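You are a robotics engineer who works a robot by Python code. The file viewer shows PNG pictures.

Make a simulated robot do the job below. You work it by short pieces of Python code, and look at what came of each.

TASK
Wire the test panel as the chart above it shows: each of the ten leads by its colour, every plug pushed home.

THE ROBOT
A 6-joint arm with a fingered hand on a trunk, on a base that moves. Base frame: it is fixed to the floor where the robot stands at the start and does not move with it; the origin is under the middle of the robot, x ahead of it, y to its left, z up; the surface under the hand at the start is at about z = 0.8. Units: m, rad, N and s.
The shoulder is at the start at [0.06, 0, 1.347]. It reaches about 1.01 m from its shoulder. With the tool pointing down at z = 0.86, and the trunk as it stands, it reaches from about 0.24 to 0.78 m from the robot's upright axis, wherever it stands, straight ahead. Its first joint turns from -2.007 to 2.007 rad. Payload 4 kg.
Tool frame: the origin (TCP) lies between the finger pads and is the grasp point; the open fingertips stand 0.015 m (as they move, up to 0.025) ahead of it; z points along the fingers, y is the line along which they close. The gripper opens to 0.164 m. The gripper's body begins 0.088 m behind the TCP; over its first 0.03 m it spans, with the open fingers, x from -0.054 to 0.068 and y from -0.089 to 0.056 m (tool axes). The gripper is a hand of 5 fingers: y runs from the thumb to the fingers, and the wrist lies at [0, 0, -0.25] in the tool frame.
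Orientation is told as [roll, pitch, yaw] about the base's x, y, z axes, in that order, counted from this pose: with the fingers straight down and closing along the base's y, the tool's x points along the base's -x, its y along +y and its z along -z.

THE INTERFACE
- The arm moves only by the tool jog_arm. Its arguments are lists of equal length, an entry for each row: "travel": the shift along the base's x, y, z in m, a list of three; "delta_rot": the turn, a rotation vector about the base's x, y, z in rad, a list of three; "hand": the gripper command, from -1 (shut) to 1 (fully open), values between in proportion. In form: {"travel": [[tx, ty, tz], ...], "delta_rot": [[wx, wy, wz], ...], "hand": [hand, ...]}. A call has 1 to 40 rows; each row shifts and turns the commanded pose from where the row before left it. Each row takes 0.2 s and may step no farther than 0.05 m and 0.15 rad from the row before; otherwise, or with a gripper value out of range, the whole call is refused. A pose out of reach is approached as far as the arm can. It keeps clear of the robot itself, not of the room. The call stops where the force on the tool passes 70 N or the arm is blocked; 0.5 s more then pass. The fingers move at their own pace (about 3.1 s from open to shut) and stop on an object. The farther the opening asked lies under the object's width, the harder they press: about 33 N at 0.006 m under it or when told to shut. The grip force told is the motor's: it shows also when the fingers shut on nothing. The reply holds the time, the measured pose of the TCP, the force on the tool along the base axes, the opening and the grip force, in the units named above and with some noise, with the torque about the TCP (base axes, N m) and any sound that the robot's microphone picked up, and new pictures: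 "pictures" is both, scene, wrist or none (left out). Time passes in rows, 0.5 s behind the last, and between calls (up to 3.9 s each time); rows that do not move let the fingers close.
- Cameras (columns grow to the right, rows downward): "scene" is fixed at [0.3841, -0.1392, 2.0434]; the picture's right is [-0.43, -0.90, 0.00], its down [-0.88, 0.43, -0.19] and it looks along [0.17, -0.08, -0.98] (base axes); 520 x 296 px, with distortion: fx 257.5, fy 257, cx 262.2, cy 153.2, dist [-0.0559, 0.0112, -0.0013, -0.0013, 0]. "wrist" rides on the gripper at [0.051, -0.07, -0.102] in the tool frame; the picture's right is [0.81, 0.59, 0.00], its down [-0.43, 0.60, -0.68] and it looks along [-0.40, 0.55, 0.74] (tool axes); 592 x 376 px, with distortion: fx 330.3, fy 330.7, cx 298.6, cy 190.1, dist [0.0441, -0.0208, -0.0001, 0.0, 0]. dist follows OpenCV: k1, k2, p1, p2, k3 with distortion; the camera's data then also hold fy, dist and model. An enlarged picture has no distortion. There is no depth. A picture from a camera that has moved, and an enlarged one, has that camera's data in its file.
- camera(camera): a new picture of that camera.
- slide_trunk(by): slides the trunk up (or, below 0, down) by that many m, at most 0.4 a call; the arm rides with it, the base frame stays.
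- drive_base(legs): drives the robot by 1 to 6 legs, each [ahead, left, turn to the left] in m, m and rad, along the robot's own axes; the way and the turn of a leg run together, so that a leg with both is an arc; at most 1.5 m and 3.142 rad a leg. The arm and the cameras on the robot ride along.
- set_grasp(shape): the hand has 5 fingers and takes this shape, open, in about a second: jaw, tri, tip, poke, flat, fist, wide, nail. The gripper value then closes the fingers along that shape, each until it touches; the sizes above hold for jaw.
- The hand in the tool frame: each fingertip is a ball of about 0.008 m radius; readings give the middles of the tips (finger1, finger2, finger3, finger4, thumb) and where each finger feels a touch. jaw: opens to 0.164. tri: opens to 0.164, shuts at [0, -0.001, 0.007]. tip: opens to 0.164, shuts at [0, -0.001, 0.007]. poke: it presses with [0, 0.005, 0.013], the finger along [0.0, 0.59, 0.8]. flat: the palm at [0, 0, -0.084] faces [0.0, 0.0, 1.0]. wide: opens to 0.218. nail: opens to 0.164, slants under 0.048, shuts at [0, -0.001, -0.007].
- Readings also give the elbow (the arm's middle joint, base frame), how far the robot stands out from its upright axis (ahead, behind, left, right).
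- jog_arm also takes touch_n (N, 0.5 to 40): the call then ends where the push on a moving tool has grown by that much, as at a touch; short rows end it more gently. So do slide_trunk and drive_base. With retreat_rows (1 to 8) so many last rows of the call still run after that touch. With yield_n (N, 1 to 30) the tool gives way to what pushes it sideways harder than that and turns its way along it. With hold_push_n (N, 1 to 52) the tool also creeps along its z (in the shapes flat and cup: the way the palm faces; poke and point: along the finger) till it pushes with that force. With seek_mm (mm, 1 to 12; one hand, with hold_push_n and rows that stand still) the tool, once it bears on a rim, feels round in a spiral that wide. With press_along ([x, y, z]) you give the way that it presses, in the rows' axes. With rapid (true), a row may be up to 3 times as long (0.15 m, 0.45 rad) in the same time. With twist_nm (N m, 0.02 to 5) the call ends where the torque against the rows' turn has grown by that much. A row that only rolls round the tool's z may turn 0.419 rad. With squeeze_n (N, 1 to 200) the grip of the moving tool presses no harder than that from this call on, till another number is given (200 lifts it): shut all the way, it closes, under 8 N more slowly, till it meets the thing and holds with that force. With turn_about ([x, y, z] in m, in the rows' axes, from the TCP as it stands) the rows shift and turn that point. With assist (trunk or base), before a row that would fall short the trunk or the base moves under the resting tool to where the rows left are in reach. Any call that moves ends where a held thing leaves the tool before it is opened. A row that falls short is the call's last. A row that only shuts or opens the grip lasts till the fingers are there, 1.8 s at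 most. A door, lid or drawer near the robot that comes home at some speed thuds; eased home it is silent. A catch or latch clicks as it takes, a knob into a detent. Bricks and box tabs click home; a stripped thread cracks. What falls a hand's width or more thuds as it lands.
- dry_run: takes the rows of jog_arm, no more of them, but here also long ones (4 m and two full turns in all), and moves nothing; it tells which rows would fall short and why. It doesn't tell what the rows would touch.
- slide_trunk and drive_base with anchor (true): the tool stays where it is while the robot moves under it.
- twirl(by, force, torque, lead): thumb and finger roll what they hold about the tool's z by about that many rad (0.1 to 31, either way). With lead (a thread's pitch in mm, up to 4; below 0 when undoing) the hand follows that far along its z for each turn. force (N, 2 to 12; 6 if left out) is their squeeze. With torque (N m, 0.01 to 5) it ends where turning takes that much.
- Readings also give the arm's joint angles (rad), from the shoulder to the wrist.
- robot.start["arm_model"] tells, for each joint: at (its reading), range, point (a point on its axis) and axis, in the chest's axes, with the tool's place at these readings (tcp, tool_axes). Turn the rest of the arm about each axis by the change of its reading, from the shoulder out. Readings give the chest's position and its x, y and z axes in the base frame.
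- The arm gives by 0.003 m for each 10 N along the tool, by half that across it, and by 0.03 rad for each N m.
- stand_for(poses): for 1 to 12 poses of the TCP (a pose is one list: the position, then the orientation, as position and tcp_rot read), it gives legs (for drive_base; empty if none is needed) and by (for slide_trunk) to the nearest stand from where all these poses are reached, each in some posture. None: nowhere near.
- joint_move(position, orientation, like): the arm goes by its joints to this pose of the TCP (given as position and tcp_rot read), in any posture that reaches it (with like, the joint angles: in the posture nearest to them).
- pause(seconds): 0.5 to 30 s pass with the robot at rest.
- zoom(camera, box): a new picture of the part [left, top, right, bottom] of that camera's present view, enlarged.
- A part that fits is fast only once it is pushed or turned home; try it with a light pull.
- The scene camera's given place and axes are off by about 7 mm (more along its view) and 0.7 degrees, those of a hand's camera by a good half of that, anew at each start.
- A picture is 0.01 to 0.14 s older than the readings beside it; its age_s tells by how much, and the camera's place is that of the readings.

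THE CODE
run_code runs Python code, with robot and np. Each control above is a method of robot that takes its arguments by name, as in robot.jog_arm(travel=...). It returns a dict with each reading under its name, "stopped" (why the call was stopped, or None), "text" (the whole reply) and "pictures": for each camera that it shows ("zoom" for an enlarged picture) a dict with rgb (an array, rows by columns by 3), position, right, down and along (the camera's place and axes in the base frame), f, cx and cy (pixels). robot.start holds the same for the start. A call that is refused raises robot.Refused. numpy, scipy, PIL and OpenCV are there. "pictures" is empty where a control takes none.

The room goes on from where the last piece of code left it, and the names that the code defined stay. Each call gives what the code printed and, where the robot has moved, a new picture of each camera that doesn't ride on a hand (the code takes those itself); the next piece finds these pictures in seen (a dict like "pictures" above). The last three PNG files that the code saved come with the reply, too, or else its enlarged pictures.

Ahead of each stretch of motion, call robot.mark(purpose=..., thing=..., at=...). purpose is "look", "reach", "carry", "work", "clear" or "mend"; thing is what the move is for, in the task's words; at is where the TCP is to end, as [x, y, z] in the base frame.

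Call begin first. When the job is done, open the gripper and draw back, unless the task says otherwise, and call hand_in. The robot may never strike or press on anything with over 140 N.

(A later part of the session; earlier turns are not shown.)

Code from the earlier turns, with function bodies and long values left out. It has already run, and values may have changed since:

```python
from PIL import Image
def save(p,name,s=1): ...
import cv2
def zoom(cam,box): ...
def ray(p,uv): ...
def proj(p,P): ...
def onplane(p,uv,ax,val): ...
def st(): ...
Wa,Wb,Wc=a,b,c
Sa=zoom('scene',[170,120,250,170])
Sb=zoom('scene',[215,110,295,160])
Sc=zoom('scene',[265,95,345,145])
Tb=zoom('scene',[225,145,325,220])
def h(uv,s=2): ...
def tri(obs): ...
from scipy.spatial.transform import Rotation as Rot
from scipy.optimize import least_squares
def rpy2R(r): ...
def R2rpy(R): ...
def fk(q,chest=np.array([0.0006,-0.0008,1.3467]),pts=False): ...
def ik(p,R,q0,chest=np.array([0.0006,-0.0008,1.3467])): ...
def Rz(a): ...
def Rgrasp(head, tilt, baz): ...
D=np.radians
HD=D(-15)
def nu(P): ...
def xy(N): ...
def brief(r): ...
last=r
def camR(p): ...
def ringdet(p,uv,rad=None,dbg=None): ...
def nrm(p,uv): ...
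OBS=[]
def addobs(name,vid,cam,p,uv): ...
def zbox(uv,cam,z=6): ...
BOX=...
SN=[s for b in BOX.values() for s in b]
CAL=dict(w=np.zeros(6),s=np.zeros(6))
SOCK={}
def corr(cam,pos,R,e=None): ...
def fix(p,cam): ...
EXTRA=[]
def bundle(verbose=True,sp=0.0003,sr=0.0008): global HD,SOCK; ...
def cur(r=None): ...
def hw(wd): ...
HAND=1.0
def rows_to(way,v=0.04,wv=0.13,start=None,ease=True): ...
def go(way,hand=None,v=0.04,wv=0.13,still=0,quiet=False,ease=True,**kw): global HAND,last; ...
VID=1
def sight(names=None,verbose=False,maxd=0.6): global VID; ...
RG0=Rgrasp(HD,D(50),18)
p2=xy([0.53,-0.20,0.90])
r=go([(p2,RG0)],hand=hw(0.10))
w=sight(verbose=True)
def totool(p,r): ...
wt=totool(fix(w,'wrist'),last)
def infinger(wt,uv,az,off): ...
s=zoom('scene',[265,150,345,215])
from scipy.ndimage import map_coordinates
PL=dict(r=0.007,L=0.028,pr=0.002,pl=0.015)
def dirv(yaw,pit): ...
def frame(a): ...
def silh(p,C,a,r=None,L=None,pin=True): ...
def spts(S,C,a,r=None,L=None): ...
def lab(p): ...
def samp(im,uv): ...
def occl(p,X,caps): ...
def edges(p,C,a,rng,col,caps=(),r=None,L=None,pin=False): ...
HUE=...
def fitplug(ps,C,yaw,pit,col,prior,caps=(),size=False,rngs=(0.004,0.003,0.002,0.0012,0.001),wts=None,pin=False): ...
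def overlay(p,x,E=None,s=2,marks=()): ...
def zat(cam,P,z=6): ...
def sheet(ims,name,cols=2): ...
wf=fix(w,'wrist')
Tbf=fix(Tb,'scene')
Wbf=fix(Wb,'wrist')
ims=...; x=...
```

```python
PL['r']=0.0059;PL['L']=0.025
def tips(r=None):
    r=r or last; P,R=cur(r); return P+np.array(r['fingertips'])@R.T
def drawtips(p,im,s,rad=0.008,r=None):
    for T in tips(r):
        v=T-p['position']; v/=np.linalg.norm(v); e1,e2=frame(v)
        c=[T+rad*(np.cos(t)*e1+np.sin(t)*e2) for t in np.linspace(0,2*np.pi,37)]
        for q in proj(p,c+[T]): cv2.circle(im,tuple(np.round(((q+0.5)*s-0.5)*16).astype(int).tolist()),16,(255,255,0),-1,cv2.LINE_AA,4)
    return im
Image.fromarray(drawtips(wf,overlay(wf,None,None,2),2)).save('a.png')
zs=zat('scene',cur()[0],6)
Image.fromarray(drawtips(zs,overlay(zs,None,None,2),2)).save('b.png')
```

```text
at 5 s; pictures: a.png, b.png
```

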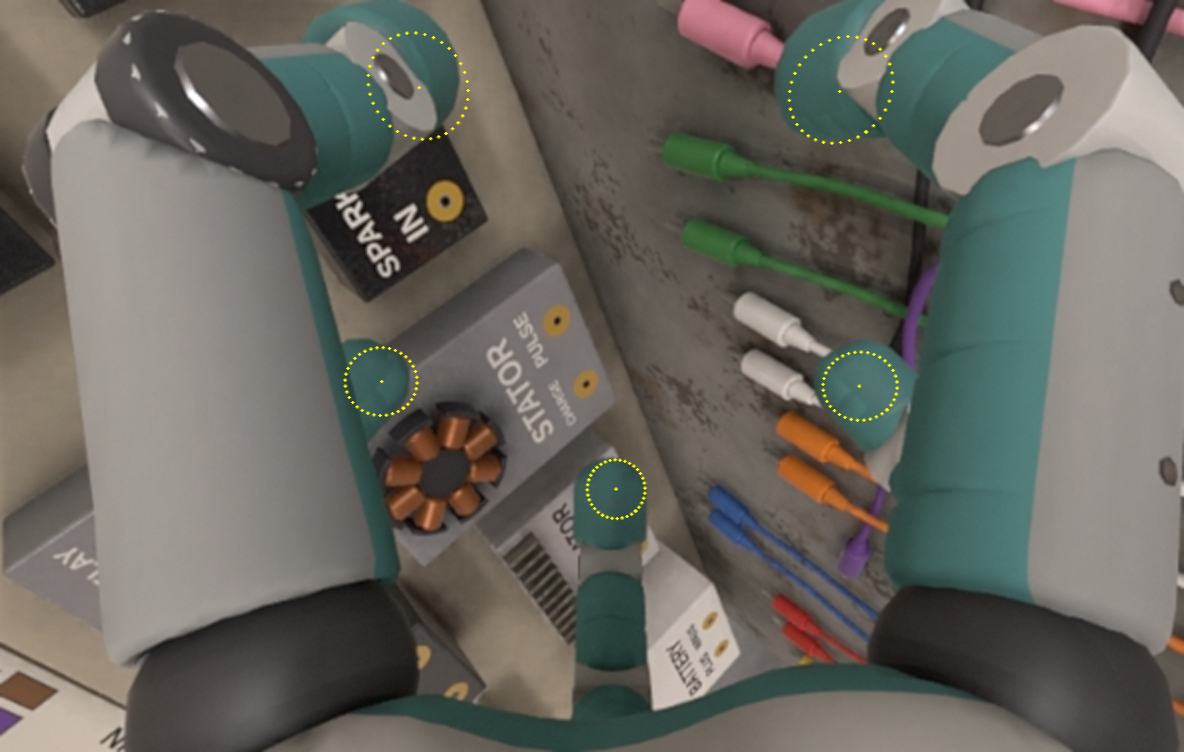

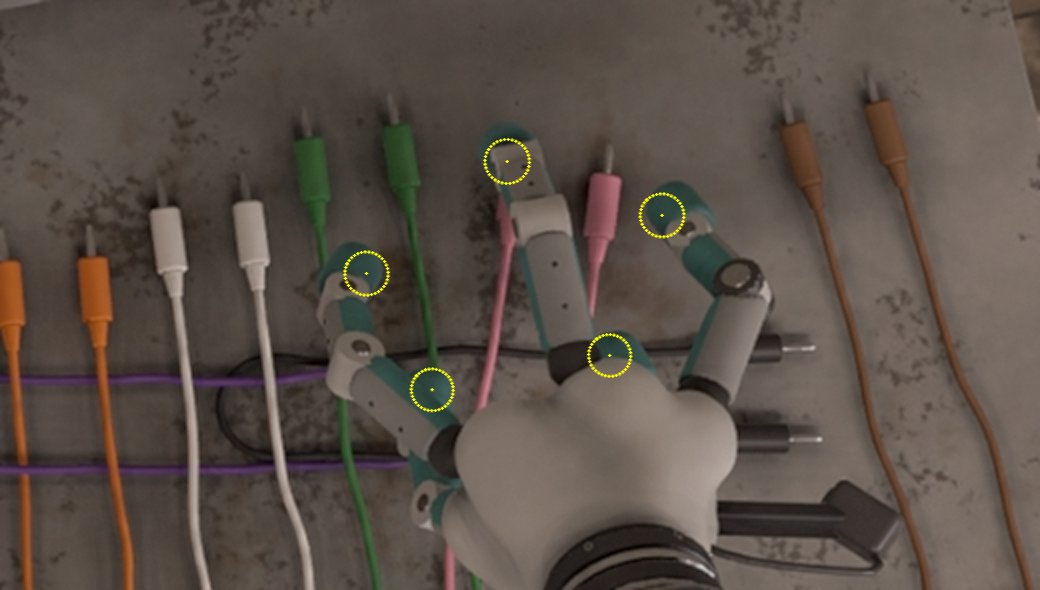

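```python
BAZ=18; BV=np.array([np.cos(D(BAZ)),np.sin(D(BAZ)),0])
def pinch_tool(lat): return BV*lat/np.tan(D(36))+np.array([0,0,0.007])
def width_for(lat): return 2*(lat/np.sin(D(36))-0.008)
def pinch_now(r=None):
    T=tips(r); return (T[0]+T[1])/2, np.linalg.norm(T[0]-T[1])/2
xg=x.copy(); a=dirv(xg[3],0); TH=D(50)
Rg=Rgrasp(xg[3],TH,BAZ)
pin_pt=xg[:3]-a*0.0085
tcp=pin_pt+[0,0,0.022]-a*0.012-Rg@pinch_tool(0.0165)
robot.mark(purpose='reach',thing='green lead, first plug',at=list(pin_pt-Rg@pinch_tool(0.014)))
r=go([(tcp,Rg)],hand=hw(width_for(0.0165)),v=0.022,still=1); print(np.array(r['fingertips']),pinch_now())
w=sight(verbose=True); bundle(1); wf=fix(w,'wrist')
Image.fromarray(drawtips(wf,overlay(wf,xg,None,2),2)).save('a.png')
zs=zat('scene',cur()[0],6)
Image.fromarray(drawtips(zs,overlay(zs,xg,None,2),2)).save('b.png')
```

```text
t 7.2 pos [ 0.5308 -0.3173  0.85  ] nu [ 0.5929 -0.1759  0.85  ] F [0.2, 0.6, 0.4] w 0.0399 g 0.1 stop None
[[ 0.0265 -0.0084  0.0056]
 [ 0.0162  0.022   0.0062]
 [-0.0165  0.0216  0.0057]
 [-0.0263 -0.0075  0.0063]
 [ 0.0008 -0.0277  0.0066]] (array([ 0.5214, -0.3144,  0.829 ]), np.float64(0.01605155755682298))
rej regE {'c': array([313.5483, 182.8112]), 'ax': array([31.7687, 50.1842]), 'res': np.float64(0.2811222021529504), 'd': np.float64(19.424395258646076)}
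rej staC {'c': array([280.0716, 198.5003]), 'ax': array([22.4136, 77.9201]), 'res': np.float64(0.1598397691334122), 'd': np.float64(17.492070348324173)}
rej spaO {'c': array([291.9581, 177.7281]), 'ax': array([ 89.3588, 107.9346]), 'res': np.float64(0.2838933807188629), 'd': np.float64(11.699633663541315)}
sighted [('staP', np.float64(1.6))]
wrist [-2.4438  5.5927 -6.0889 -2.073  -0.4335 -1.8228] +- [2.1583 3.1226 3.1871 1.6693 2.4908 3.0427]
scene [-8.1437  1.2862  9.2354 -1.9411 -7.4187 -4.2923] +- [5.7426 4.2435 3.357  3.9763 3.8027 2.0726]
head -14.349149045908051 0.16926513599444484 rms 0.21869714024600348
at 7 s; pictures: scene, a.png, b.png
```

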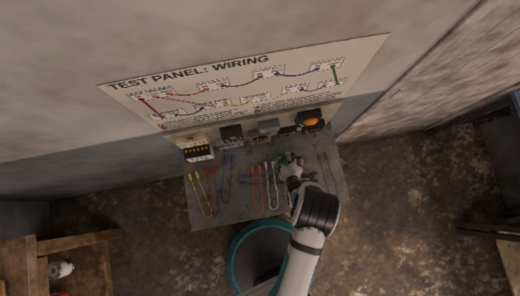

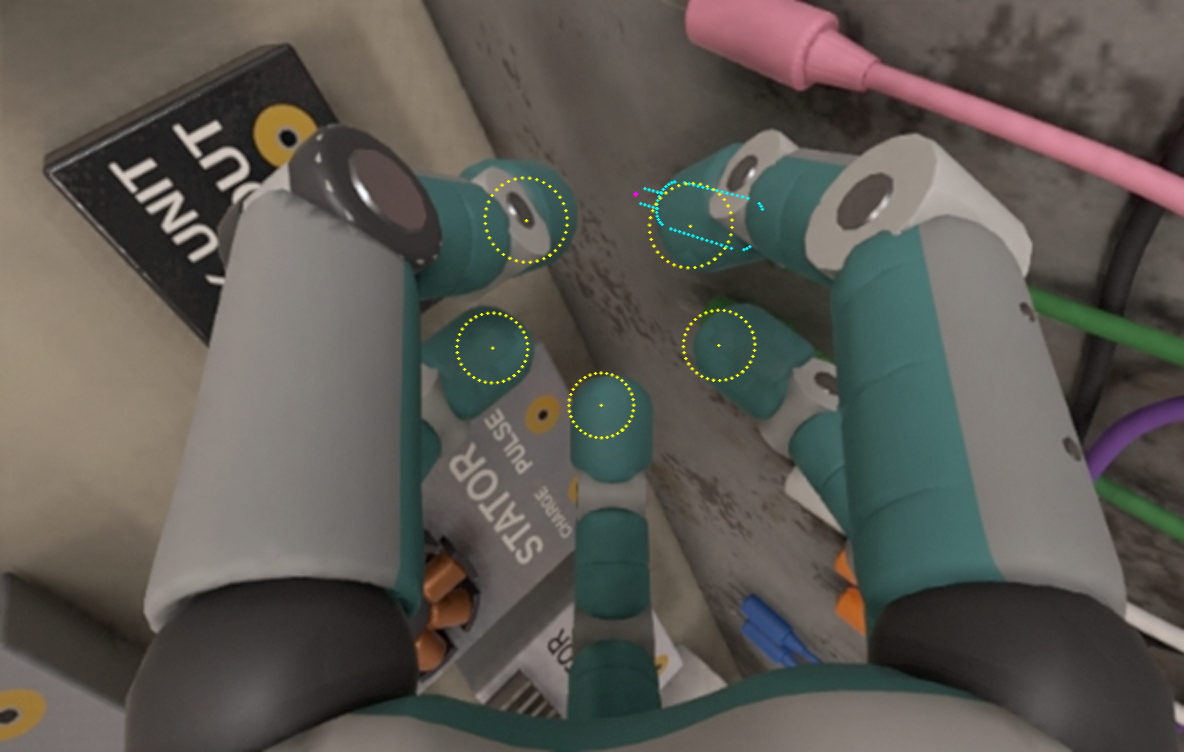

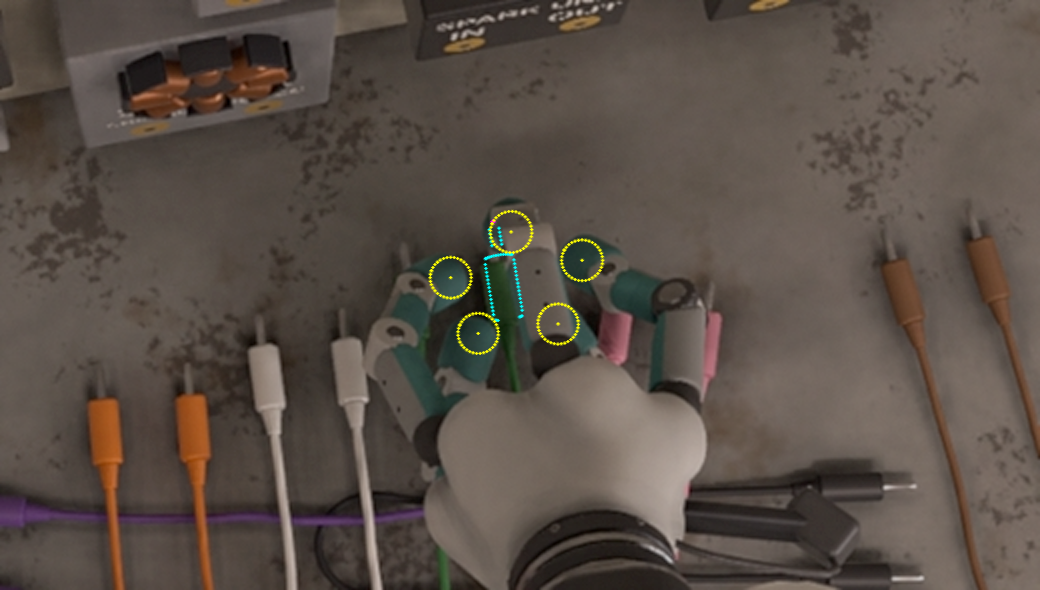

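```python
z1=zoom('wrist',[160,50,450,235]); save(z1,'a.png',2)
z2=zoom('wrist',[160,176,470,376]); save(z2,'b.png',2)
print(z1['f'],z1['cx'],z1['cy'],z2['f'],z2['cx'],z2['cy'])
zt=totool(z1,last); print(zt['position'],zt['right'],zt['down'],zt['along'])
im=z2['rgb'].astype(float); teal=(im[...,1]-im[...,0])/(im[...,1]+im[...,0]+10)
for row in (55,70,85,180,200,220,300,320,350):
    t=teal[row-2:row+3].mean(0); m=t>0.12; c=279
    l=c; 
    while m[l-1]: l-=1
    rr=c
    while m[rr+1]: rr+=1
    print(row,l,rr,(l+rr)/2)
```

```text
679.9 283.0 286.6 634.5 265.1 27.0
[ 0.0527 -0.0707 -0.1019] [0.8098 0.5866 0.0016] [-0.4306  0.5964 -0.6775] [-0.3983  0.5479  0.7355]
55 240 317 278.5
70 240 316 278.0
85 240 316 278.0
180 245 313 279.0
200 244 313 278.5
220 244 314 279.0
300 240 320 280.0
320 238 322 280.0
350 103 362 232.5
at 7 s; pictures: a.png, b.png
```

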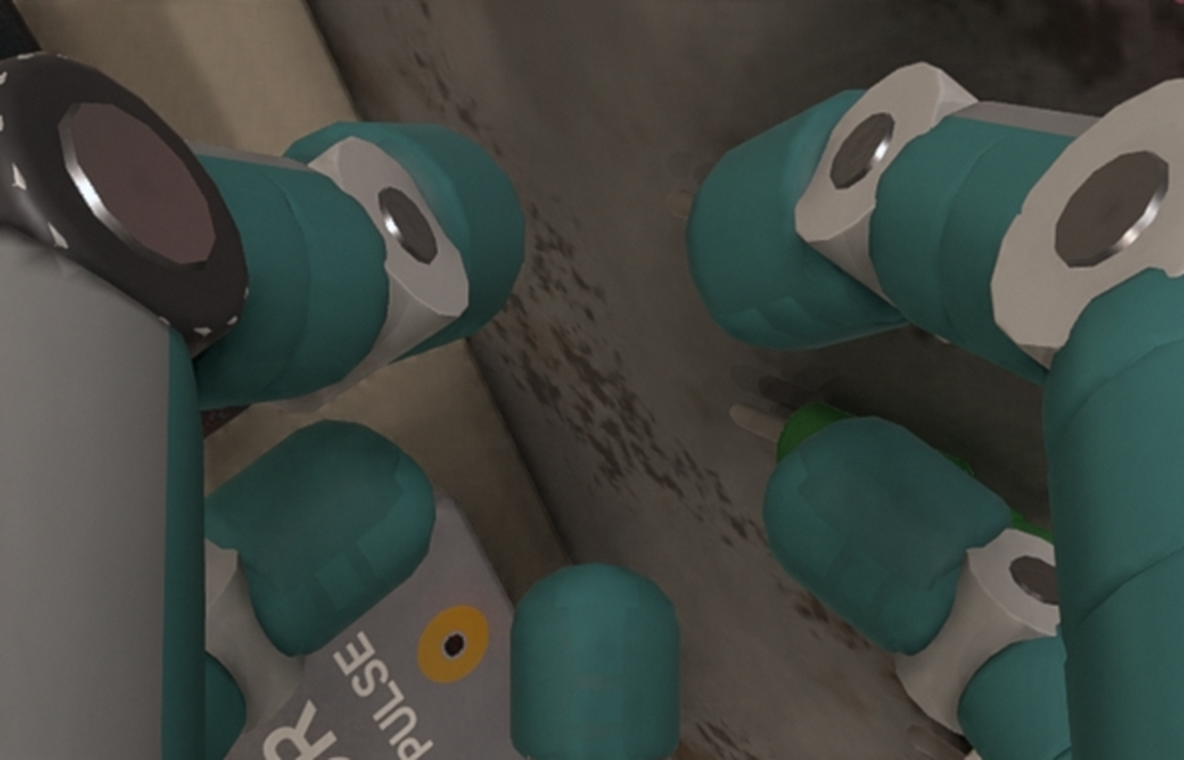

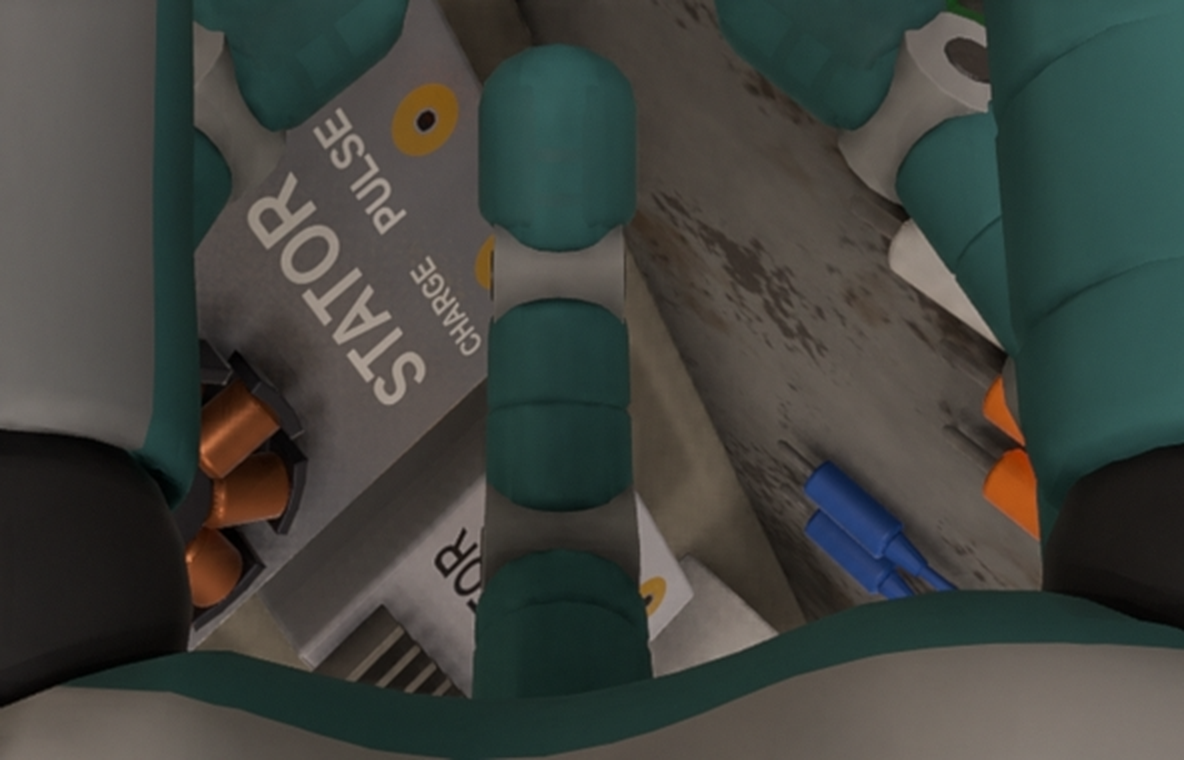

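```python
el=np.arcsin(0.7362); er=np.array([np.cos(D(-54)),np.sin(D(-54)),0])
PC=0.0866*er+[0,0,-0.102]; c_al=-er*np.cos(el)+[0,0,np.sin(el)]; c_r=np.array([np.cos(D(36)),np.sin(D(36)),0]); RC=np.c_[c_r,np.cross(c_al,c_r),c_al]
def toolfromcam(p):
    R=camR(p)@RC.T; return np.array(p['position'])-R@PC,R
for p,r in((Wa,robot.start),(z1,last)):
    P,R=toolfromcam(p); P2,R2=cur(r); print((P-P2)*1000,Rot.from_matrix(R@R2.T).as_rotvec()*1000)
    q=np.array(r['joint angles']); P3,R3=fk(q,np.zeros(3)); C=np.array(r['chest axes']).T; print('  fk',(C@P3+r['chest position']-P)*1000)
print('cmd',(tcp-toolfromcam(z1)[0])*1000)
MID=[(nrm(z2,(278.2,70)),0.155),(nrm(z2,(278.8,200)),0.145),(nrm(z2,(280,310)),0.135)]
PAIR=[(nrm(z1,h((435,505))),nrm(z1,h((764,497))),0.141),(nrm(z1,h((330,420))),nrm(z1,h((872,417))),0.135)]
def ex_hand(ew,es):
    pos,R=corr('wrist',PC,RC,ew); out=[]
    for n_,dep in MID: out.append((pos+R@np.r_[n_,1]*dep)@c_r/0.0001)
    for a_,b_,dep in PAIR:
        A=pos+R@np.r_[a_,1]*dep;B=pos+R@np.r_[b_,1]*dep; out.append((A+B)@c_r/2/0.0003)
    # tip of far finger: outline tangent to the 8 mm ball
    T=0.0279*(-er)+[0,0,0.0065]; d=R@np.r_[TOP3,1]; d/=np.linalg.norm(d); out.append((np.linalg.norm(np.cross(d,T-pos))-0.0083)/0.0007)
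    return np.array(out)
TOP3=nrm(z2,h((557,44)))
EXTRA[:]=[ex_hand]; bundle(2); print(ex_hand(CAL['w'],CAL['s']))
```

```text
[-1.4928  0.6414 -0.4873] [0.7128 0.7694 1.1381]
  fk [ 0.3926 -1.1714  1.5124]
[-1.217  -0.7254 -1.1006] [-1.3903 -1.4598  1.2576]
  fk [2.4012 1.0059 2.9889]
cmd [1.3573 1.2234 1.1163]
wrist [-3.2048  3.7036 -7.9535 -2.084  -0.2846 -1.8284] +- [0.2581 0.728  1.6904 1.4302 1.8284 1.7957]
scene [-5.9958  0.6392  8.8802 -2.2073 -7.0405 -4.3576] +- [4.5376 3.3928 2.7812 3.1226 3.6613 1.7709]
head -14.345101841220837 0.15010086875482123 rms 0.21716975481583448
bat+ [0.6599 0.2369 0.8443] [1.2813 2.2445 0.7832]
bat- [0.6599 0.1906 0.8443] [1.2813 2.101  0.7832]
regE [0.69   0.1033 0.8583] [1.2111 2.1568 0.6527]
regO [0.69   0.0651 0.8583] [1.2111 2.0856 0.6527]
regI [0.69   0.027  0.8583] [1.2111 2.0226 0.6527]
staC [ 0.688  -0.0493  0.8443] [1.2509 2.0813 0.5742]
staP [ 0.688  -0.0953  0.8443] [1.2509 2.0296 0.5742]
spaI [ 0.692  -0.1763  0.8663] [1.3039 2.0943 0.5458]
spaO [ 0.692  -0.2227  0.8663] [1.3039 2.0876 0.5458]
coilI [ 0.6872 -0.3001  0.8567] [1.4517 2.1693 0.6316]
coilE [ 0.6872 -0.3455  0.8567] [1.4517 2.1941 0.6316]
fusI [0.6883 0.2371 1.0164] [1.1813 2.1868 0.8275]
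fusC [0.6883 0.199  1.0164] [1.1813 2.1394 0.8275]
fusO [0.6883 0.1609 1.0164] [1.1813 2.0973 0.8275]
keyI [0.6783 0.0617 1.0016] [1.075  2.0288 0.6002]
keyO [0.6783 0.0153 1.0016] [1.075  1.996  0.6002]
flaI [ 0.6863 -0.0889  1.0166] [1.1491 2.0276 0.5807]
flaO [ 0.6863 -0.1353  1.0166] [1.1491 1.9697 0.5807]
lampI [ 0.6859 -0.2498  1.002 ] [1.4223 2.0542 1.0802]
lampE [ 0.6859 -0.3     1.002 ] [ 1.4223 50.      1.0802]
0 [-0.07 -0.02 -0.04 -0.08 -0.4   0.14]
1 [-0.07 -0.24 -0.02  0.57 -0.33  0.13]
2 [ 0.5   0.3   0.05 -0.51  1.61 -0.31]
3 [-0.29  0.01 -0.02 -0.02 -0.51  0.02]
[-0.2921 -0.4265  0.374   0.5447  0.5134 -0.152 ]
at 7 s; pictures: none, as the robot has not moved
```

```python
POSES=[]
def pose():
    p=robot.camera(camera='wrist')['pictures']['wrist']; P,R=toolfromcam(p); P2,R2=cur()
    POSES.append((P,R,P2,R2,last['time_s'])); return P,R
def cur_cam(): return pose()
_rows_to=rows_to
def go(way,hand=None,v=0.04,wv=0.13,still=0,quiet=False,ease=True,**kw):
    global last,HAND
    tr,dr,_=rows_to(way,v,wv,start=pose(),ease=ease)
    tr+=[[0,0,0]]*still; dr+=[[0,0,0]]*still
    if hand is not None: HAND=hand
    last=robot.jog_arm(travel=tr,delta_rot=dr,hand=[HAND]*len(tr),**kw)
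    if not quiet: brief(last)
    return last
def tips(r=None):
    P,R=pose(); return P+np.array(last['fingertips'])@R.T
Tbf=fix(Tb,'scene'); Wbf=fix(Wb,'wrist')
xg,E,q=fitplug([Tbf,Wbf],xg[:3],xg[3],0,'green',lambda y:np.array([y[4]/0.05])); print(nu(xg[:3]),np.degrees(xg[3:5]),q)
a=dirv(xg[3],0); Rg=Rgrasp(xg[3],TH,BAZ); lft=frame(a)[0]
pin_pt=xg[:3]-a*0.0085
tcp=pin_pt-Rg@pinch_tool(0.014)
print(nu(tcp),nu(pose()[0]))
r=go([(tcp+[0,0,0.009],Rg)],v=0.012); print((pose()[0]-tcp)*1000)
r=go([(tcp+[0,0,-0.001],Rg)],v=0.002,touch_n=3.0,ease=False); print(r['text']); pn=pinch_now(); print('pinch',pn,(pn[0]-xg[:3])@a,(pn[0]-xg[:3])@lft)
w=robot.camera(camera='wrist')['pictures']['wrist']; wf=fix(w,'wrist')
Image.fromarray(drawtips(wf,overlay(wf,xg,None,2),2)).save('a.png')
zs=zat('scene',pose()[0],6)
Image.fromarray(drawtips(zs,overlay(zs,xg,None,2),2)).save('b.png')
```

```text
[ 0.6009 -0.1766  0.8064] [-16.1319  -5.6226] (98, 0.18639002907410956)
[ 0.5994 -0.1765  0.8257] [ 0.5919 -0.1769  0.8489]
t 8.3 pos [ 0.5382 -0.3191  0.836 ] nu [ 0.6005 -0.1758  0.836 ] F [0.5, -0.2, 0.2] w 0.0401 g 0.1 stop None
[1.0319 0.7405 9.0951]
t 9.8 pos [ 0.5367 -0.3199  0.8305] nu [ 0.5992 -0.177   0.8305] F [-0.8, 0.0, 1.3] w 0.0399 g 0.1 stop stopped in row 5: the force on the tool changed by as much as was asked; the commanded pose now lies on the row's line, as far along as the tool got
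time_s: 9.8
position: [0.5367, -0.3199, 0.8305]
tcp_rot: [-0.354, -0.816, 0.188]
contact_force: [-0.8, 0.0, 1.3]
ft_torque: [0.02, 0.04, 0.01]
width: 0.0399
grasp_force: 0.1
shape: jaw
fingertips: [[0.027, -0.0084, 0.0068], [0.0155, 0.0222, 0.0055], [-0.0158, 0.0229, 0.0071], [-0.0269, -0.0073, 0.0057], [0.0008, -0.0277, 0.0066]]
touch: [[0.0486, -0.0136, -0.0036], -, -, -, -]
joint angles: [0.738, 1.319, 0.0, 1.81, -0.457, -0.864, -1.881]
elbow: [0.3201, -0.2355, 1.3983]
joints allow a turn about the tool's z of: [4.887, -1.047]
trunk travel left (down, up): [-0.875, 0.115]
robot x, y, heading: [-0.0009, 0.0006, -0.001]
stands out: [0.573, 0.308, 0.308, 0.395]
chest position: [0.0029, -0.0002, 1.3471]
chest axes: [[1.0, 0.0, -0.0013], [0.0, 1.0, 0.0006], [0.0013, -0.0006, 1.0]]
stopped in row 5: the force on the tool changed by as much as was asked; the commanded pose now lies on the row's line, as far along as the tool got
pinch (array([ 0.5274, -0.3176,  0.81  ]), np.float64(0.016357100519262095)) -0.011192183337852199 -0.000761293006693921
at 10 s; pictures: scene, a.png, b.png
```

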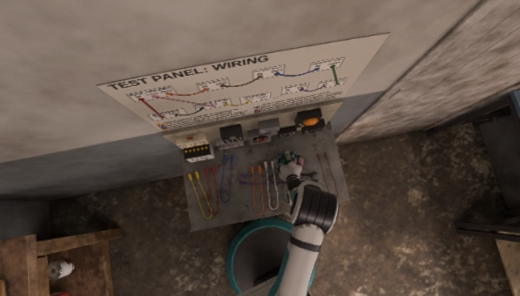

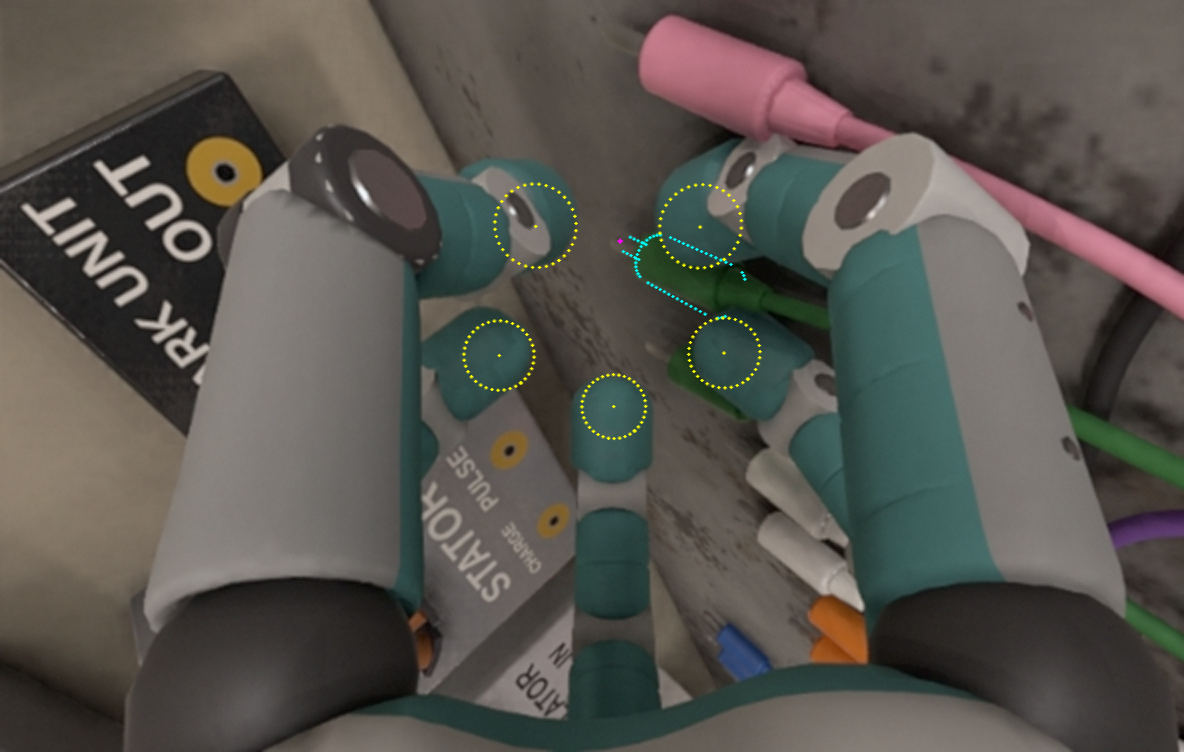

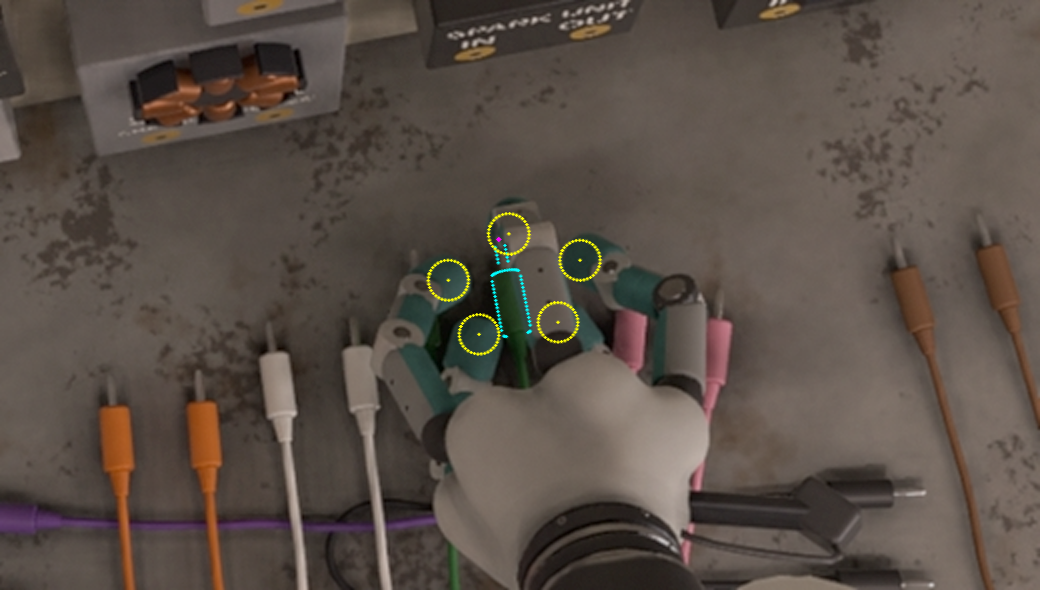

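```python
HAND=-1.0
last=robot.jog_arm(travel=[[0,0,-0.002],[0,0,0],[0,0,0],[0,0,0],[0,0,0]],delta_rot=[[0,0,0]]*5,hand=[-1]*5,squeeze_n=12)
print(last['text']); pn=pinch_now(); print('pinch',pn,(pn[0]-xg[:3])@a,(pn[0]-xg[:3])@lft)
w=robot.camera(camera='wrist')['pictures']['wrist']; wf=fix(w,'wrist')
Image.fromarray(drawtips(wf,overlay(wf,xg,None,2),2)).save('a.png')
z=zat('wrist',xg[:3],3); Image.fromarray(overlay(z,xg,None,2)).save('b.png')
```

```text
time_s: 11.2
position: [0.5366, -0.3203, 0.8282]
tcp_rot: [-0.356, -0.816, 0.188]
contact_force: [0.7, -1.0, 0.0]
mean force: [0.28, -0.02, 0.09]
ft_torque: [0.0, 0.05, 0.01]
width: 0.005
grasp_force: 0.1
shape: jaw
fingertips: [[0.0125, -0.0048, 0.0072], [0.0086, 0.0137, 0.0071], [-0.0053, 0.0104, 0.0086], [-0.0114, -0.0028, 0.0076], [0.0005, -0.0109, 0.0078]]
touch: [[0.0122, -0.0024, 0.0126], [0.0093, 0.0108, 0.0137], -, -, -]
joint angles: [0.74, 1.326, 0.0, 1.805, -0.459, -0.866, -1.881]
elbow: [0.3219, -0.2372, 1.394]
joints allow a turn about the tool's z of: [4.887, -1.047]
trunk travel left (down, up): [-0.875, 0.115]
robot x, y, heading: [-0.0009, 0.0006, -0.001]
stands out: [0.561, 0.308, 0.308, 0.395]
chest position: [0.003, -0.0003, 1.3472]
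chest axes: [[1.0, 0.0, -0.0013], [0.0, 1.0, 0.0006], [0.0013, -0.0006, 1.0]]
pinch (array([ 0.5353, -0.3194,  0.8154]), np.float64(0.009454184413678117)) -0.003120529699036282 -0.0003120534686869493
at 12 s; pictures: scene, a.png, b.png
```

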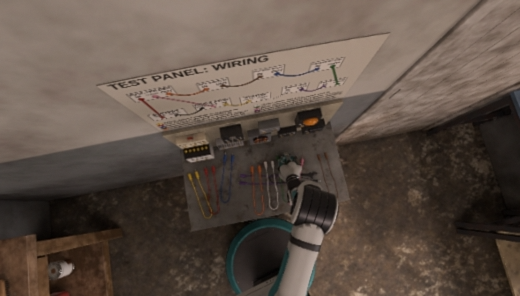

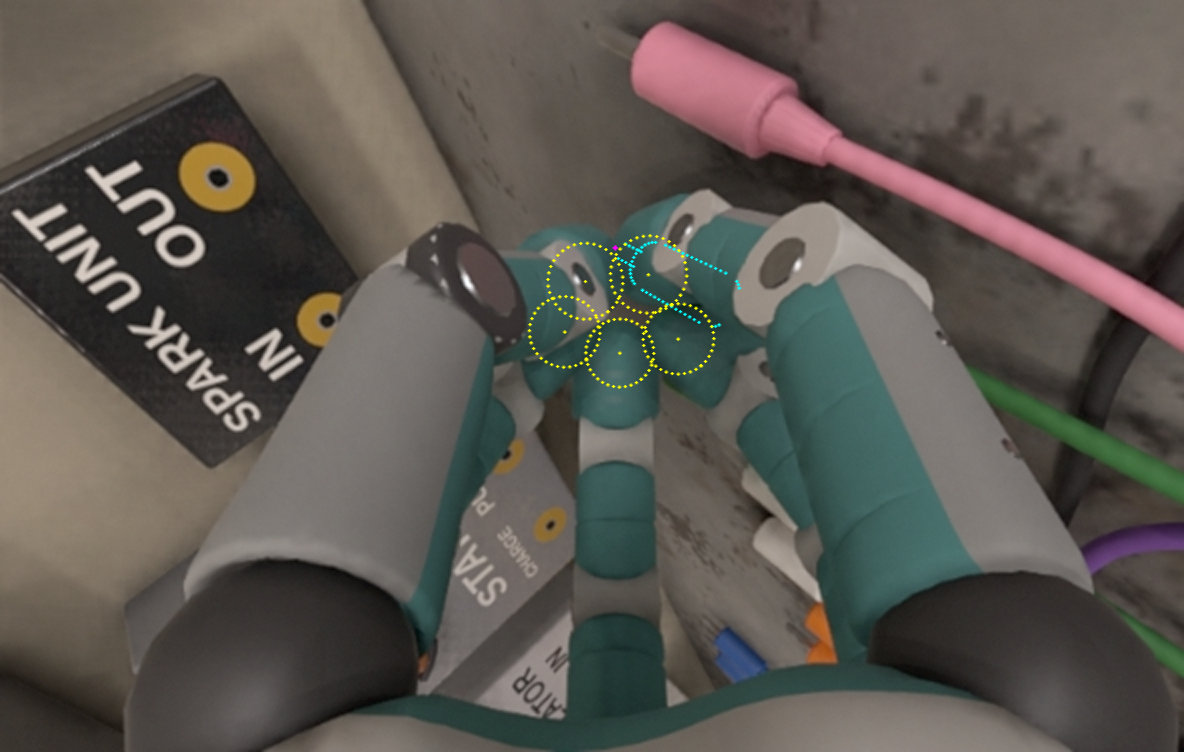

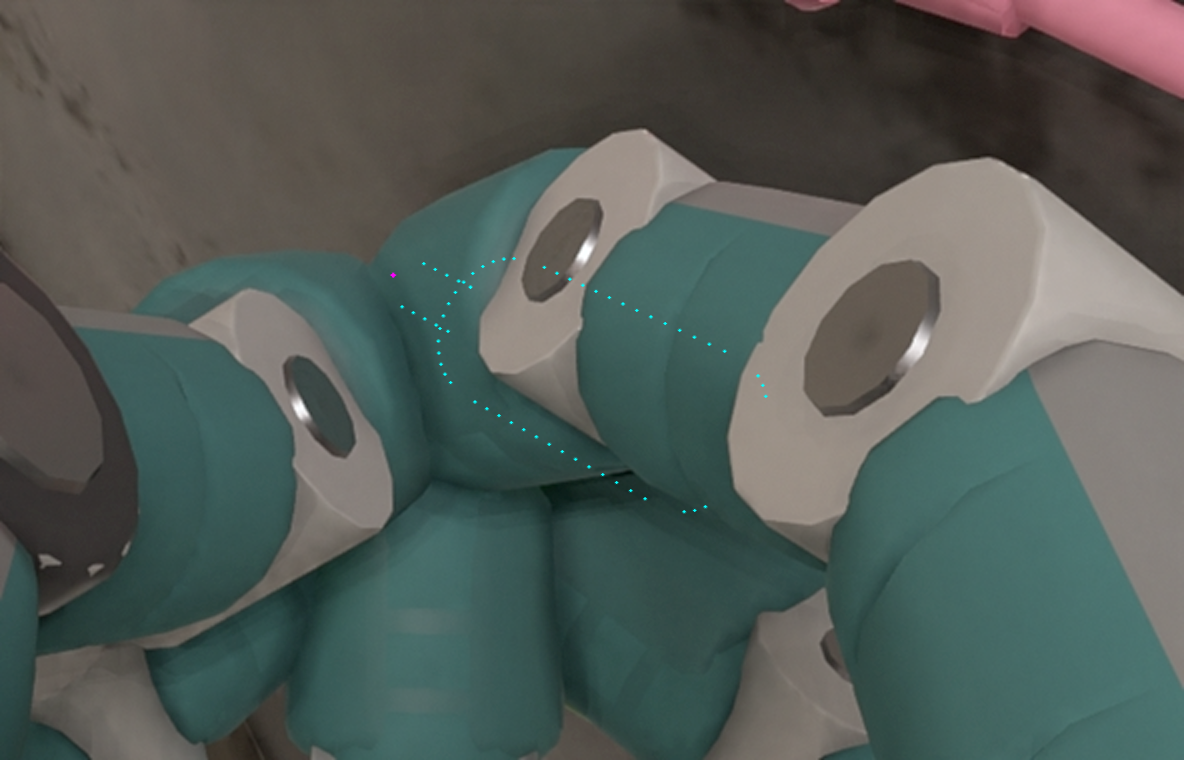

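```python
def totool2(p):  # raw wrist pic -> corrected camera in tool frame
    q=dict(p); pos,R=corr('wrist',PC,RC); q['position']=pos;q['right'],q['down'],q['along']=R.T; return q
wt=totool2(w)
print('r=28');
for off in (0.008,0.010):
    print(off,'f1 mid',infinger(wt,h((865,200)),-18,off),'f1 dist',infinger(wt,h((742,175)),-18,off),'th mid',infinger(wt,h((375,188)),270,off),'th dist',infinger(wt,h((518,208)),270,off))
print('r=12')
for off in (0.008,0.010):
    print(off,'f1 mid',infinger(wt,h((782,262)),-18,off),'f1 dist',infinger(wt,h((680,233)),-18,off),'th mid',infinger(wt,h((485,280)),270,off),'th dist',infinger(wt,h((581,280)),270,off))
# box outlines from the scene zooms (points on the face plane)
def onface(p,uv,n):
    d=ray(p,uv)[0]; nn=xy([1,0,0]); t=(n-nn@p['position'])/(nn@d); return nu(p['position']+t*d)
Saf,Sbf,Scf=[fix(p,'scene') for p in(Sa,Sb,Sc)]
for b,p,pts in [('bat',Saf,[(222,460),(533,407),(573,443),(297,498)]),('reg',Saf,[(603,302),(640,351),(919,299)]),('fus',Saf,[(125,293),(477,233),(511,274),(195,336)]),('key',Sbf,[(122,331),(373,285),(392,351),(166,394)]),('sta',Sbf,[(445,325),(466,413),(704,371)]),('fla',Sbf,[(567,229),(815,185),(806,243),(577,285)]),('spa',Sbf,[(797,288),(1010,245),(995,291),(793,327)]),('lamp',Scf,[(451,301),(722,251),(415,391)]),('coil',Scf,[(525,401),(758,355),(491,467)])]:
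    n=nu(SOCK[BOX[b][0]])[0]; print(b,[np.round(onface(p,h(q),n),3).tolist() for q in pts])
# view 1 camera
o=[o for o in OBS if o[1]==1][0]; V1p=dict(w); V1p['position']=o[3]; V1p['right'],V1p['down'],V1p['along']=o[4].T; V1p=fix(V1p,'wrist')
for nm,obs in {'coilcyl left end':[(V1p,h((440,125))),(Scf,h((562,425)))],'key disc':[(V1p,h((505,692))),(Sbf,h((254,330)))],'stator centre':[(V1p,h((593,463))),(Sbf,h((585,355)))]}.items():
    X,e=tri(obs); print(nm,nu(X),e)
print('backboard',nu(onplane(Saf,h((570,317)),2,0.8)))
a=zoom('scene',[290,100,335,135]); save(a,'a.png',2)
```

```text
r=28
0.008 f1 mid [ 0.0585 -0.0389] f1 dist [ 0.0449 -0.0093] th mid [ 0.0603 -0.0389] th dist [ 0.0389 -0.0111]
0.01 f1 mid [ 0.059 -0.042] f1 dist [ 0.046  -0.0136] th mid [ 0.0609 -0.0423] th dist [ 0.0406 -0.0158]
r=12
0.008 f1 mid [ 0.0462 -0.0365] f1 dist [ 0.0301 -0.0067] th mid [ 0.0423 -0.036 ] th dist [ 0.0217 -0.0112]
0.01 f1 mid [ 0.0472 -0.0396] f1 dist [ 0.0318 -0.0112] th mid [ 0.0438 -0.0395] th dist [ 0.0242 -0.016 ]
bat [[0.66, 0.271, 0.926], [0.66, 0.156, 0.916], [0.66, 0.156, 0.837], [0.66, 0.269, 0.833]]
reg [[0.69, 0.121, 0.935], [0.69, 0.122, 0.846], [0.69, 0.008, 0.844]]
fus [[0.688, 0.255, 1.071], [0.688, 0.14, 1.064], [0.688, 0.141, 1.005], [0.688, 0.254, 1.002]]
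key [[0.678, 0.079, 1.083], [0.678, -0.004, 1.081], [0.678, -0.003, 0.992], [0.678, 0.078, 0.992]]
sta [[0.688, -0.023, 0.977], [0.688, -0.023, 0.833], [0.688, -0.122, 0.827]]
fla [[0.686, -0.069, 1.075], [0.686, -0.153, 1.072], [0.686, -0.154, 1.002], [0.686, -0.072, 1.004]]
spa [[0.692, -0.157, 0.918], [0.692, -0.239, 0.922], [0.692, -0.242, 0.853], [0.692, -0.159, 0.857]]
lamp [[0.686, -0.227, 1.096], [0.686, -0.317, 1.094], [0.686, -0.228, 0.993]]
coil [[0.687, -0.277, 0.943], [0.687, -0.366, 0.946], [0.687, -0.278, 0.847]]
coilcyl left end [ 0.681  -0.2942  0.9238] [np.float64(0.001653363650330051), np.float64(0.001653363650330226)]
key disc [0.6753 0.0382 1.0649] [np.float64(0.00010680347619674808), np.float64(0.00010680347619685669)]
stator centre [ 0.6782 -0.072   0.9331] [np.float64(7.91311248849896e-05), np.float64(7.913112488524266e-05)]
backboard [[0.7209 0.1542 0.8   ]]
at 12 s; pictures: a.png
```

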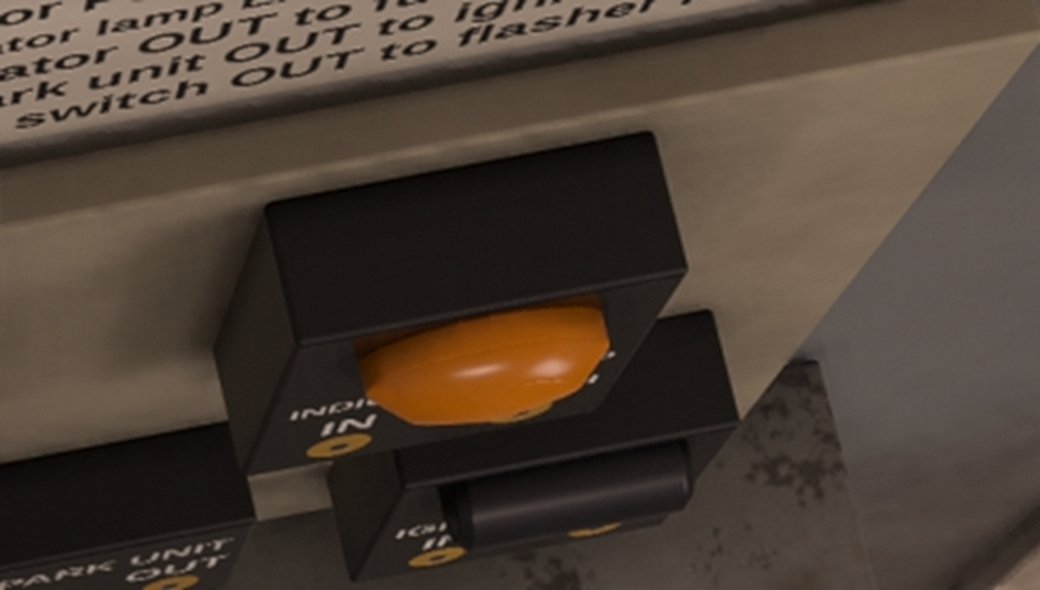

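```python
BAZ=-90
def pinch_tool(lat): return np.array([0,lat/np.tan(D(36)),0.007])
CH0=np.array([0.0006,-0.0008,1.3467])
for dz in (0,-0.25,-0.35,-0.45):
    print('trunk',dz); ch=CH0+[0,0,dz]
    for nm,P,hd,tl in [('y1',(0.60,0.29,0.81),0,0),('g2',(0.59,-0.17,0.81),0,0),('br',(0.58,-0.39,0.81),0,0),('blk',(0.48,-0.3,0.81),-100,0),('near',(0.38,0,0.81),100,0),
        ('bat+',(0.62,0.237,0.844),0,38),('staC',(0.65,-0.05,0.83),0,22),('staC',(0.66,-0.05,0.844),0,38),('coilE',(0.66,-0.345,0.857),0,38),('fusI',(0.66,0.237,1.016),0,38),('key',(0.65,0.015,1.0),0,38),('lampE',(0.66,-0.3,1.0),0,22)]:
        R=Rgrasp(HD+D(hd),D(tl),BAZ); p=xy(P)-R@pinch_tool(0.014)
        q,e=ik(p,R,[0.25-1.5*P[1],0.7,0,1.8,0,0.5,0],ch); print('  ',nm,np.round(q,2),round(e,4),'elbow',np.round(nu(fk(q,ch,True)[2]),2))
```

```text
trunk 0
   y1 [-0.24  1.33  0.    1.28  0.    0.53  0.48] 0.0 elbow [0.37 0.18 1.4 ]
   g2 [ 0.6   1.25  0.    1.48  0.    0.41 -0.35] 0.0 elbow [ 0.38 -0.1   1.42]
   br [ 0.93  1.45  0.    0.99 -0.    0.7  -0.68] 0.0 elbow [ 0.33 -0.21  1.35]
   blk [ 0.86  1.21  0.    1.58 -0.    0.35  1.14] 0.0 elbow [ 0.34 -0.18  1.43]
   near [ 0.35  1.1   0.    2.15 -0.   -0.11 -1.85] 0.0 elbow [ 0.39 -0.02  1.47]
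   bat+ [-0.27  1.23  0.    1.75  0.65 -0.53 -0.15] 0.0 elbow [0.36 0.19 1.43]
   staC [ 0.38  1.19  0.    1.7  -0.38 -0.13  0.26] 0.0 elbow [ 0.4  -0.03  1.44]
   staC [ 0.4   1.22  0.    1.8  -0.18 -0.54  0.04] 0.0 elbow [ 0.4  -0.04  1.43]
   coilE [ 0.95  1.32  0.    1.38 -1.35 -0.42  0.74] 0.0 elbow [ 0.33 -0.21  1.4 ]
   fusI [-0.23  0.82  0.    1.91  1.   -0.34 -0.59] 0.0 elbow [0.31 0.15 1.56]
   key [ 0.25  0.78  0.    2.1   0.   -0.4  -0.  ] 0.0 elbow [0.33 0.01 1.57]
   lampE [ 0.82  0.92  0.    1.57  0.58  0.38 -1.08] 0.0 elbow [ 0.31 -0.15  1.53]
trunk -0.25
   y1 [-0.23  0.78  0.    1.57  0.    0.8   0.49] 0.0 elbow [0.3  0.14 1.32]
   g2 [ 0.6   0.68  0.    1.75  0.    0.71 -0.35] 0.0 elbow [ 0.29 -0.07  1.35]
   br [ 0.93  0.91  0.    1.32 -0.    0.91 -0.68] 0.0 elbow [ 0.29 -0.17  1.28]
   blk [ 0.86  0.62  0.    1.85 -0.    0.67  1.14] 0.0 elbow [ 0.25 -0.12  1.36]
   near [ 0.35  0.28  0.    2.47  0.    0.39 -1.85] 0.0 elbow [0.19 0.   1.43]
   bat+ [-0.27  0.57  0.    2.08  1.25 -0.33 -0.81] 0.0 elbow [0.25 0.13 1.37]
   staC [ 0.38  0.57  0.    1.98  0.23  0.22 -0.35] 0.0 elbow [ 0.28 -0.02  1.37]
   staC [ 0.4   0.55  0.    2.13 -0.45 -0.21  0.32] 0.0 elbow [ 0.27 -0.02  1.38]
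   coilE [ 0.95  0.74  0.    1.69  1.21  0.44 -1.76] 0.0 elbow [ 0.26 -0.16  1.33]
   fusI [-0.23  0.29  0.    1.94 -0.78  0.42  1.12] 0.0 elbow [0.18 0.08 1.42]
   key [ 0.25  0.17  0.    2.16 -0.    0.15  0.01] 0.0 elbow [0.15 0.01 1.44]
   lampE [ 0.82  0.51  0.    1.55  0.29  0.78 -0.75] 0.0 elbow [ 0.23 -0.1   1.39]
trunk -0.35
   y1 [-0.23  0.61  0.    1.56  0.    0.97  0.49] 0.0 elbow [0.27 0.12 1.26]
   g2 [ 0.6   0.5   0.    1.74  0.    0.9  -0.35] 0.0 elbow [ 0.25 -0.05  1.29]
   br [ 0.93  0.76  0.    1.31 -0.    1.07 -0.68] 0.0 elbow [ 0.27 -0.16  1.23]
   blk [ 0.86  0.44  0.    1.84 -0.    0.86  1.14] 0.0 elbow [ 0.21 -0.09  1.3 ]
   near [ 0.35 -0.01  0.    2.45  0.    0.7  -1.85] 0.0 elbow [0.09 0.01 1.35]
   bat+ [-0.27  0.34  0.    2.09 -1.23  0.33  1.64] 0.0 elbow [0.19 0.09 1.32]
   staC [ 0.38  0.37  0.    1.97  0.12  0.43 -0.23] 0.0 elbow [ 0.22 -0.01  1.31]
   staC [ 0.4   0.31  0.    2.14 -1.93 -0.1   1.81] 0.0 elbow [ 0.2  -0.01  1.32]
   coilE [ 0.95  0.57  0.    1.69  0.91  0.53 -1.42] 0.0 elbow [ 0.23 -0.13  1.27]
   fusI [-0.23  0.17  0.    1.82 -0.52  0.6   0.83] 0.0 elbow [0.15 0.06 1.34]
   key [ 0.25  0.02  0.    2.05 -0.    0.41  0.  ] 0.0 elbow [0.1  0.01 1.35]
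   lampE [ 0.82  0.42  0.    1.42  0.25  0.98 -0.68] 0.0 elbow [ 0.21 -0.08  1.3 ]
trunk -0.45
   y1 [-0.23  0.5   0.    1.47  0.    1.17  0.49] 0.0 elbow [0.24 0.11 1.19]
   g2 [ 0.6   0.37  0.    1.66  0.    1.11 -0.35] 0.0 elbow [ 0.21 -0.04  1.21]
   br [ 0.93  0.66  0.    1.21 -0.    1.27 -0.68] 0.0 elbow [ 0.25 -0.14  1.15]
   blk [ 0.86  0.3   0.    1.76 -0.    1.08  1.14] 0.0 elbow [ 0.18 -0.07  1.22]
   near [ 0.35 -0.21  0.    2.35  0.    1.01 -1.85] 0.0 elbow [0.02 0.02 1.25]
   bat+ [-0.27  0.17  0.    2.03 -0.75  0.47  1.12] 0.0 elbow [0.14 0.06 1.24]
   staC [ 0.38  0.22  0.    1.89  0.08  0.66 -0.19] 0.0 elbow [ 0.17 -0.    1.23]
   staC [ 0.4   0.13  0.    2.07  0.32  0.3  -0.42] 0.0 elbow [0.14 0.   1.24]
   coilE [ 0.95  0.43  0.    1.62  0.69  0.67 -1.16] 0.0 elbow [ 0.2 -0.1  1.2]
   fusI [-0.23  0.11  0.    1.64 -0.4   0.82  0.67] 0.0 elbow [0.13 0.05 1.24]
   key [ 0.25 -0.06  0.    1.88 -0.    0.66  0.  ] 0.0 elbow [0.08 0.01 1.25]
   lampE [ 0.82  0.41  0.    1.2   0.22  1.22 -0.62] 0.0 elbow [ 0.21 -0.08  1.21]
at 12 s; pictures: none, as the robot has not moved
```

```python
Rv=Rgrasp(xg[3],0,BAZ)
pv=xg[:3]-a*0.008-Rv@pinch_tool(0.0162); pv[2]=0.90
robot.mark(purpose='mend',thing='green lead, first plug: upright pinch instead of the tilted one',at=list(pv))
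P,R=pose()
r=go([(P+[0,0,0.015],R),(P+[0,0,0.085]-a*0.025,R)],hand=hw(width_for(0.0162)),v=0.03)
q0=np.array(last['joint angles']); qv,e=ik(pv,Rv,[0.6,1.1,0,1.5,0,0.5,-0.35]); print(qv)
for s in np.linspace(0,1,6):
    p,R=fk(q0+(qv-q0)*s); print(nu(p),nu(p+R@PC),nu(p-R[:,2]*0.25))
```

```text
Traceback (most recent call last):
  File "code24", line 3, in <module>
    pv=xg[:3]-a*0.008-Rv@pinch_tool(0.0162); pv[2]=0.90
              ~^~~~~~
TypeError: unsupported operand type(s) for *: 'dict' and 'float'
at 12 s; pictures: none, as the robot has not moved
```

```python
ag=dirv(xg[3],0)
pv=xg[:3]-ag*0.008-Rv@pinch_tool(0.0162); pv[2]=0.90
robot.mark(purpose='mend',thing='green lead, first plug: upright pinch instead of the tilted one',at=list(pv))
P,R=pose()
r=go([(P+[0,0,0.015],R),(P+[0,0,0.085]-ag*0.025,R)],hand=hw(width_for(0.0162)),v=0.03)
q0=np.array(last['joint angles']); qv,e=ik(pv,Rv,[0.6,1.1,0,1.5,0,0.5,-0.35]); print(qv)
for s in np.linspace(0,1,6):
    p,R=fk(q0+(qv-q0)*s); print(nu(p),nu(p+R@PC),nu(p-R[:,2]*0.25))
save(zat('scene',xg[:3],5),'a.png',2)
```

```text
t 13.3 pos [ 0.5151 -0.3141  0.9135] nu [ 0.5769 -0.1767  0.9135] F [-0.1, -0.7, 0.0] w 0.0386 g 0.1 stop None
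[ 0.6056  1.0462  0.      1.6143  0.0001  0.4815 -0.3241]
[ 0.5749 -0.1762  0.915 ] [ 0.477  -0.2554  0.9601] [ 0.3834 -0.1697  1.0755]
[ 0.5796 -0.1993  0.8913] [ 0.4692 -0.257   0.94  ] [ 0.4216 -0.1763  1.0836]
[ 0.5796 -0.2128  0.8782] [ 0.462  -0.2417  0.9352] [ 0.4598 -0.1802  1.0952]
[ 0.5769 -0.2138  0.8753] [ 0.4627 -0.2106  0.9449] [ 0.4977 -0.1815  1.1102]
[ 0.5734 -0.2012  0.8825] [ 0.4757 -0.1687  0.968 ] [ 0.5348 -0.1799  1.1285]
[ 0.5706 -0.1756  0.9   ] [ 0.5022 -0.1226  1.002 ] [ 0.5706 -0.1756  1.15  ]
at 13 s; pictures: scene, a.png
```

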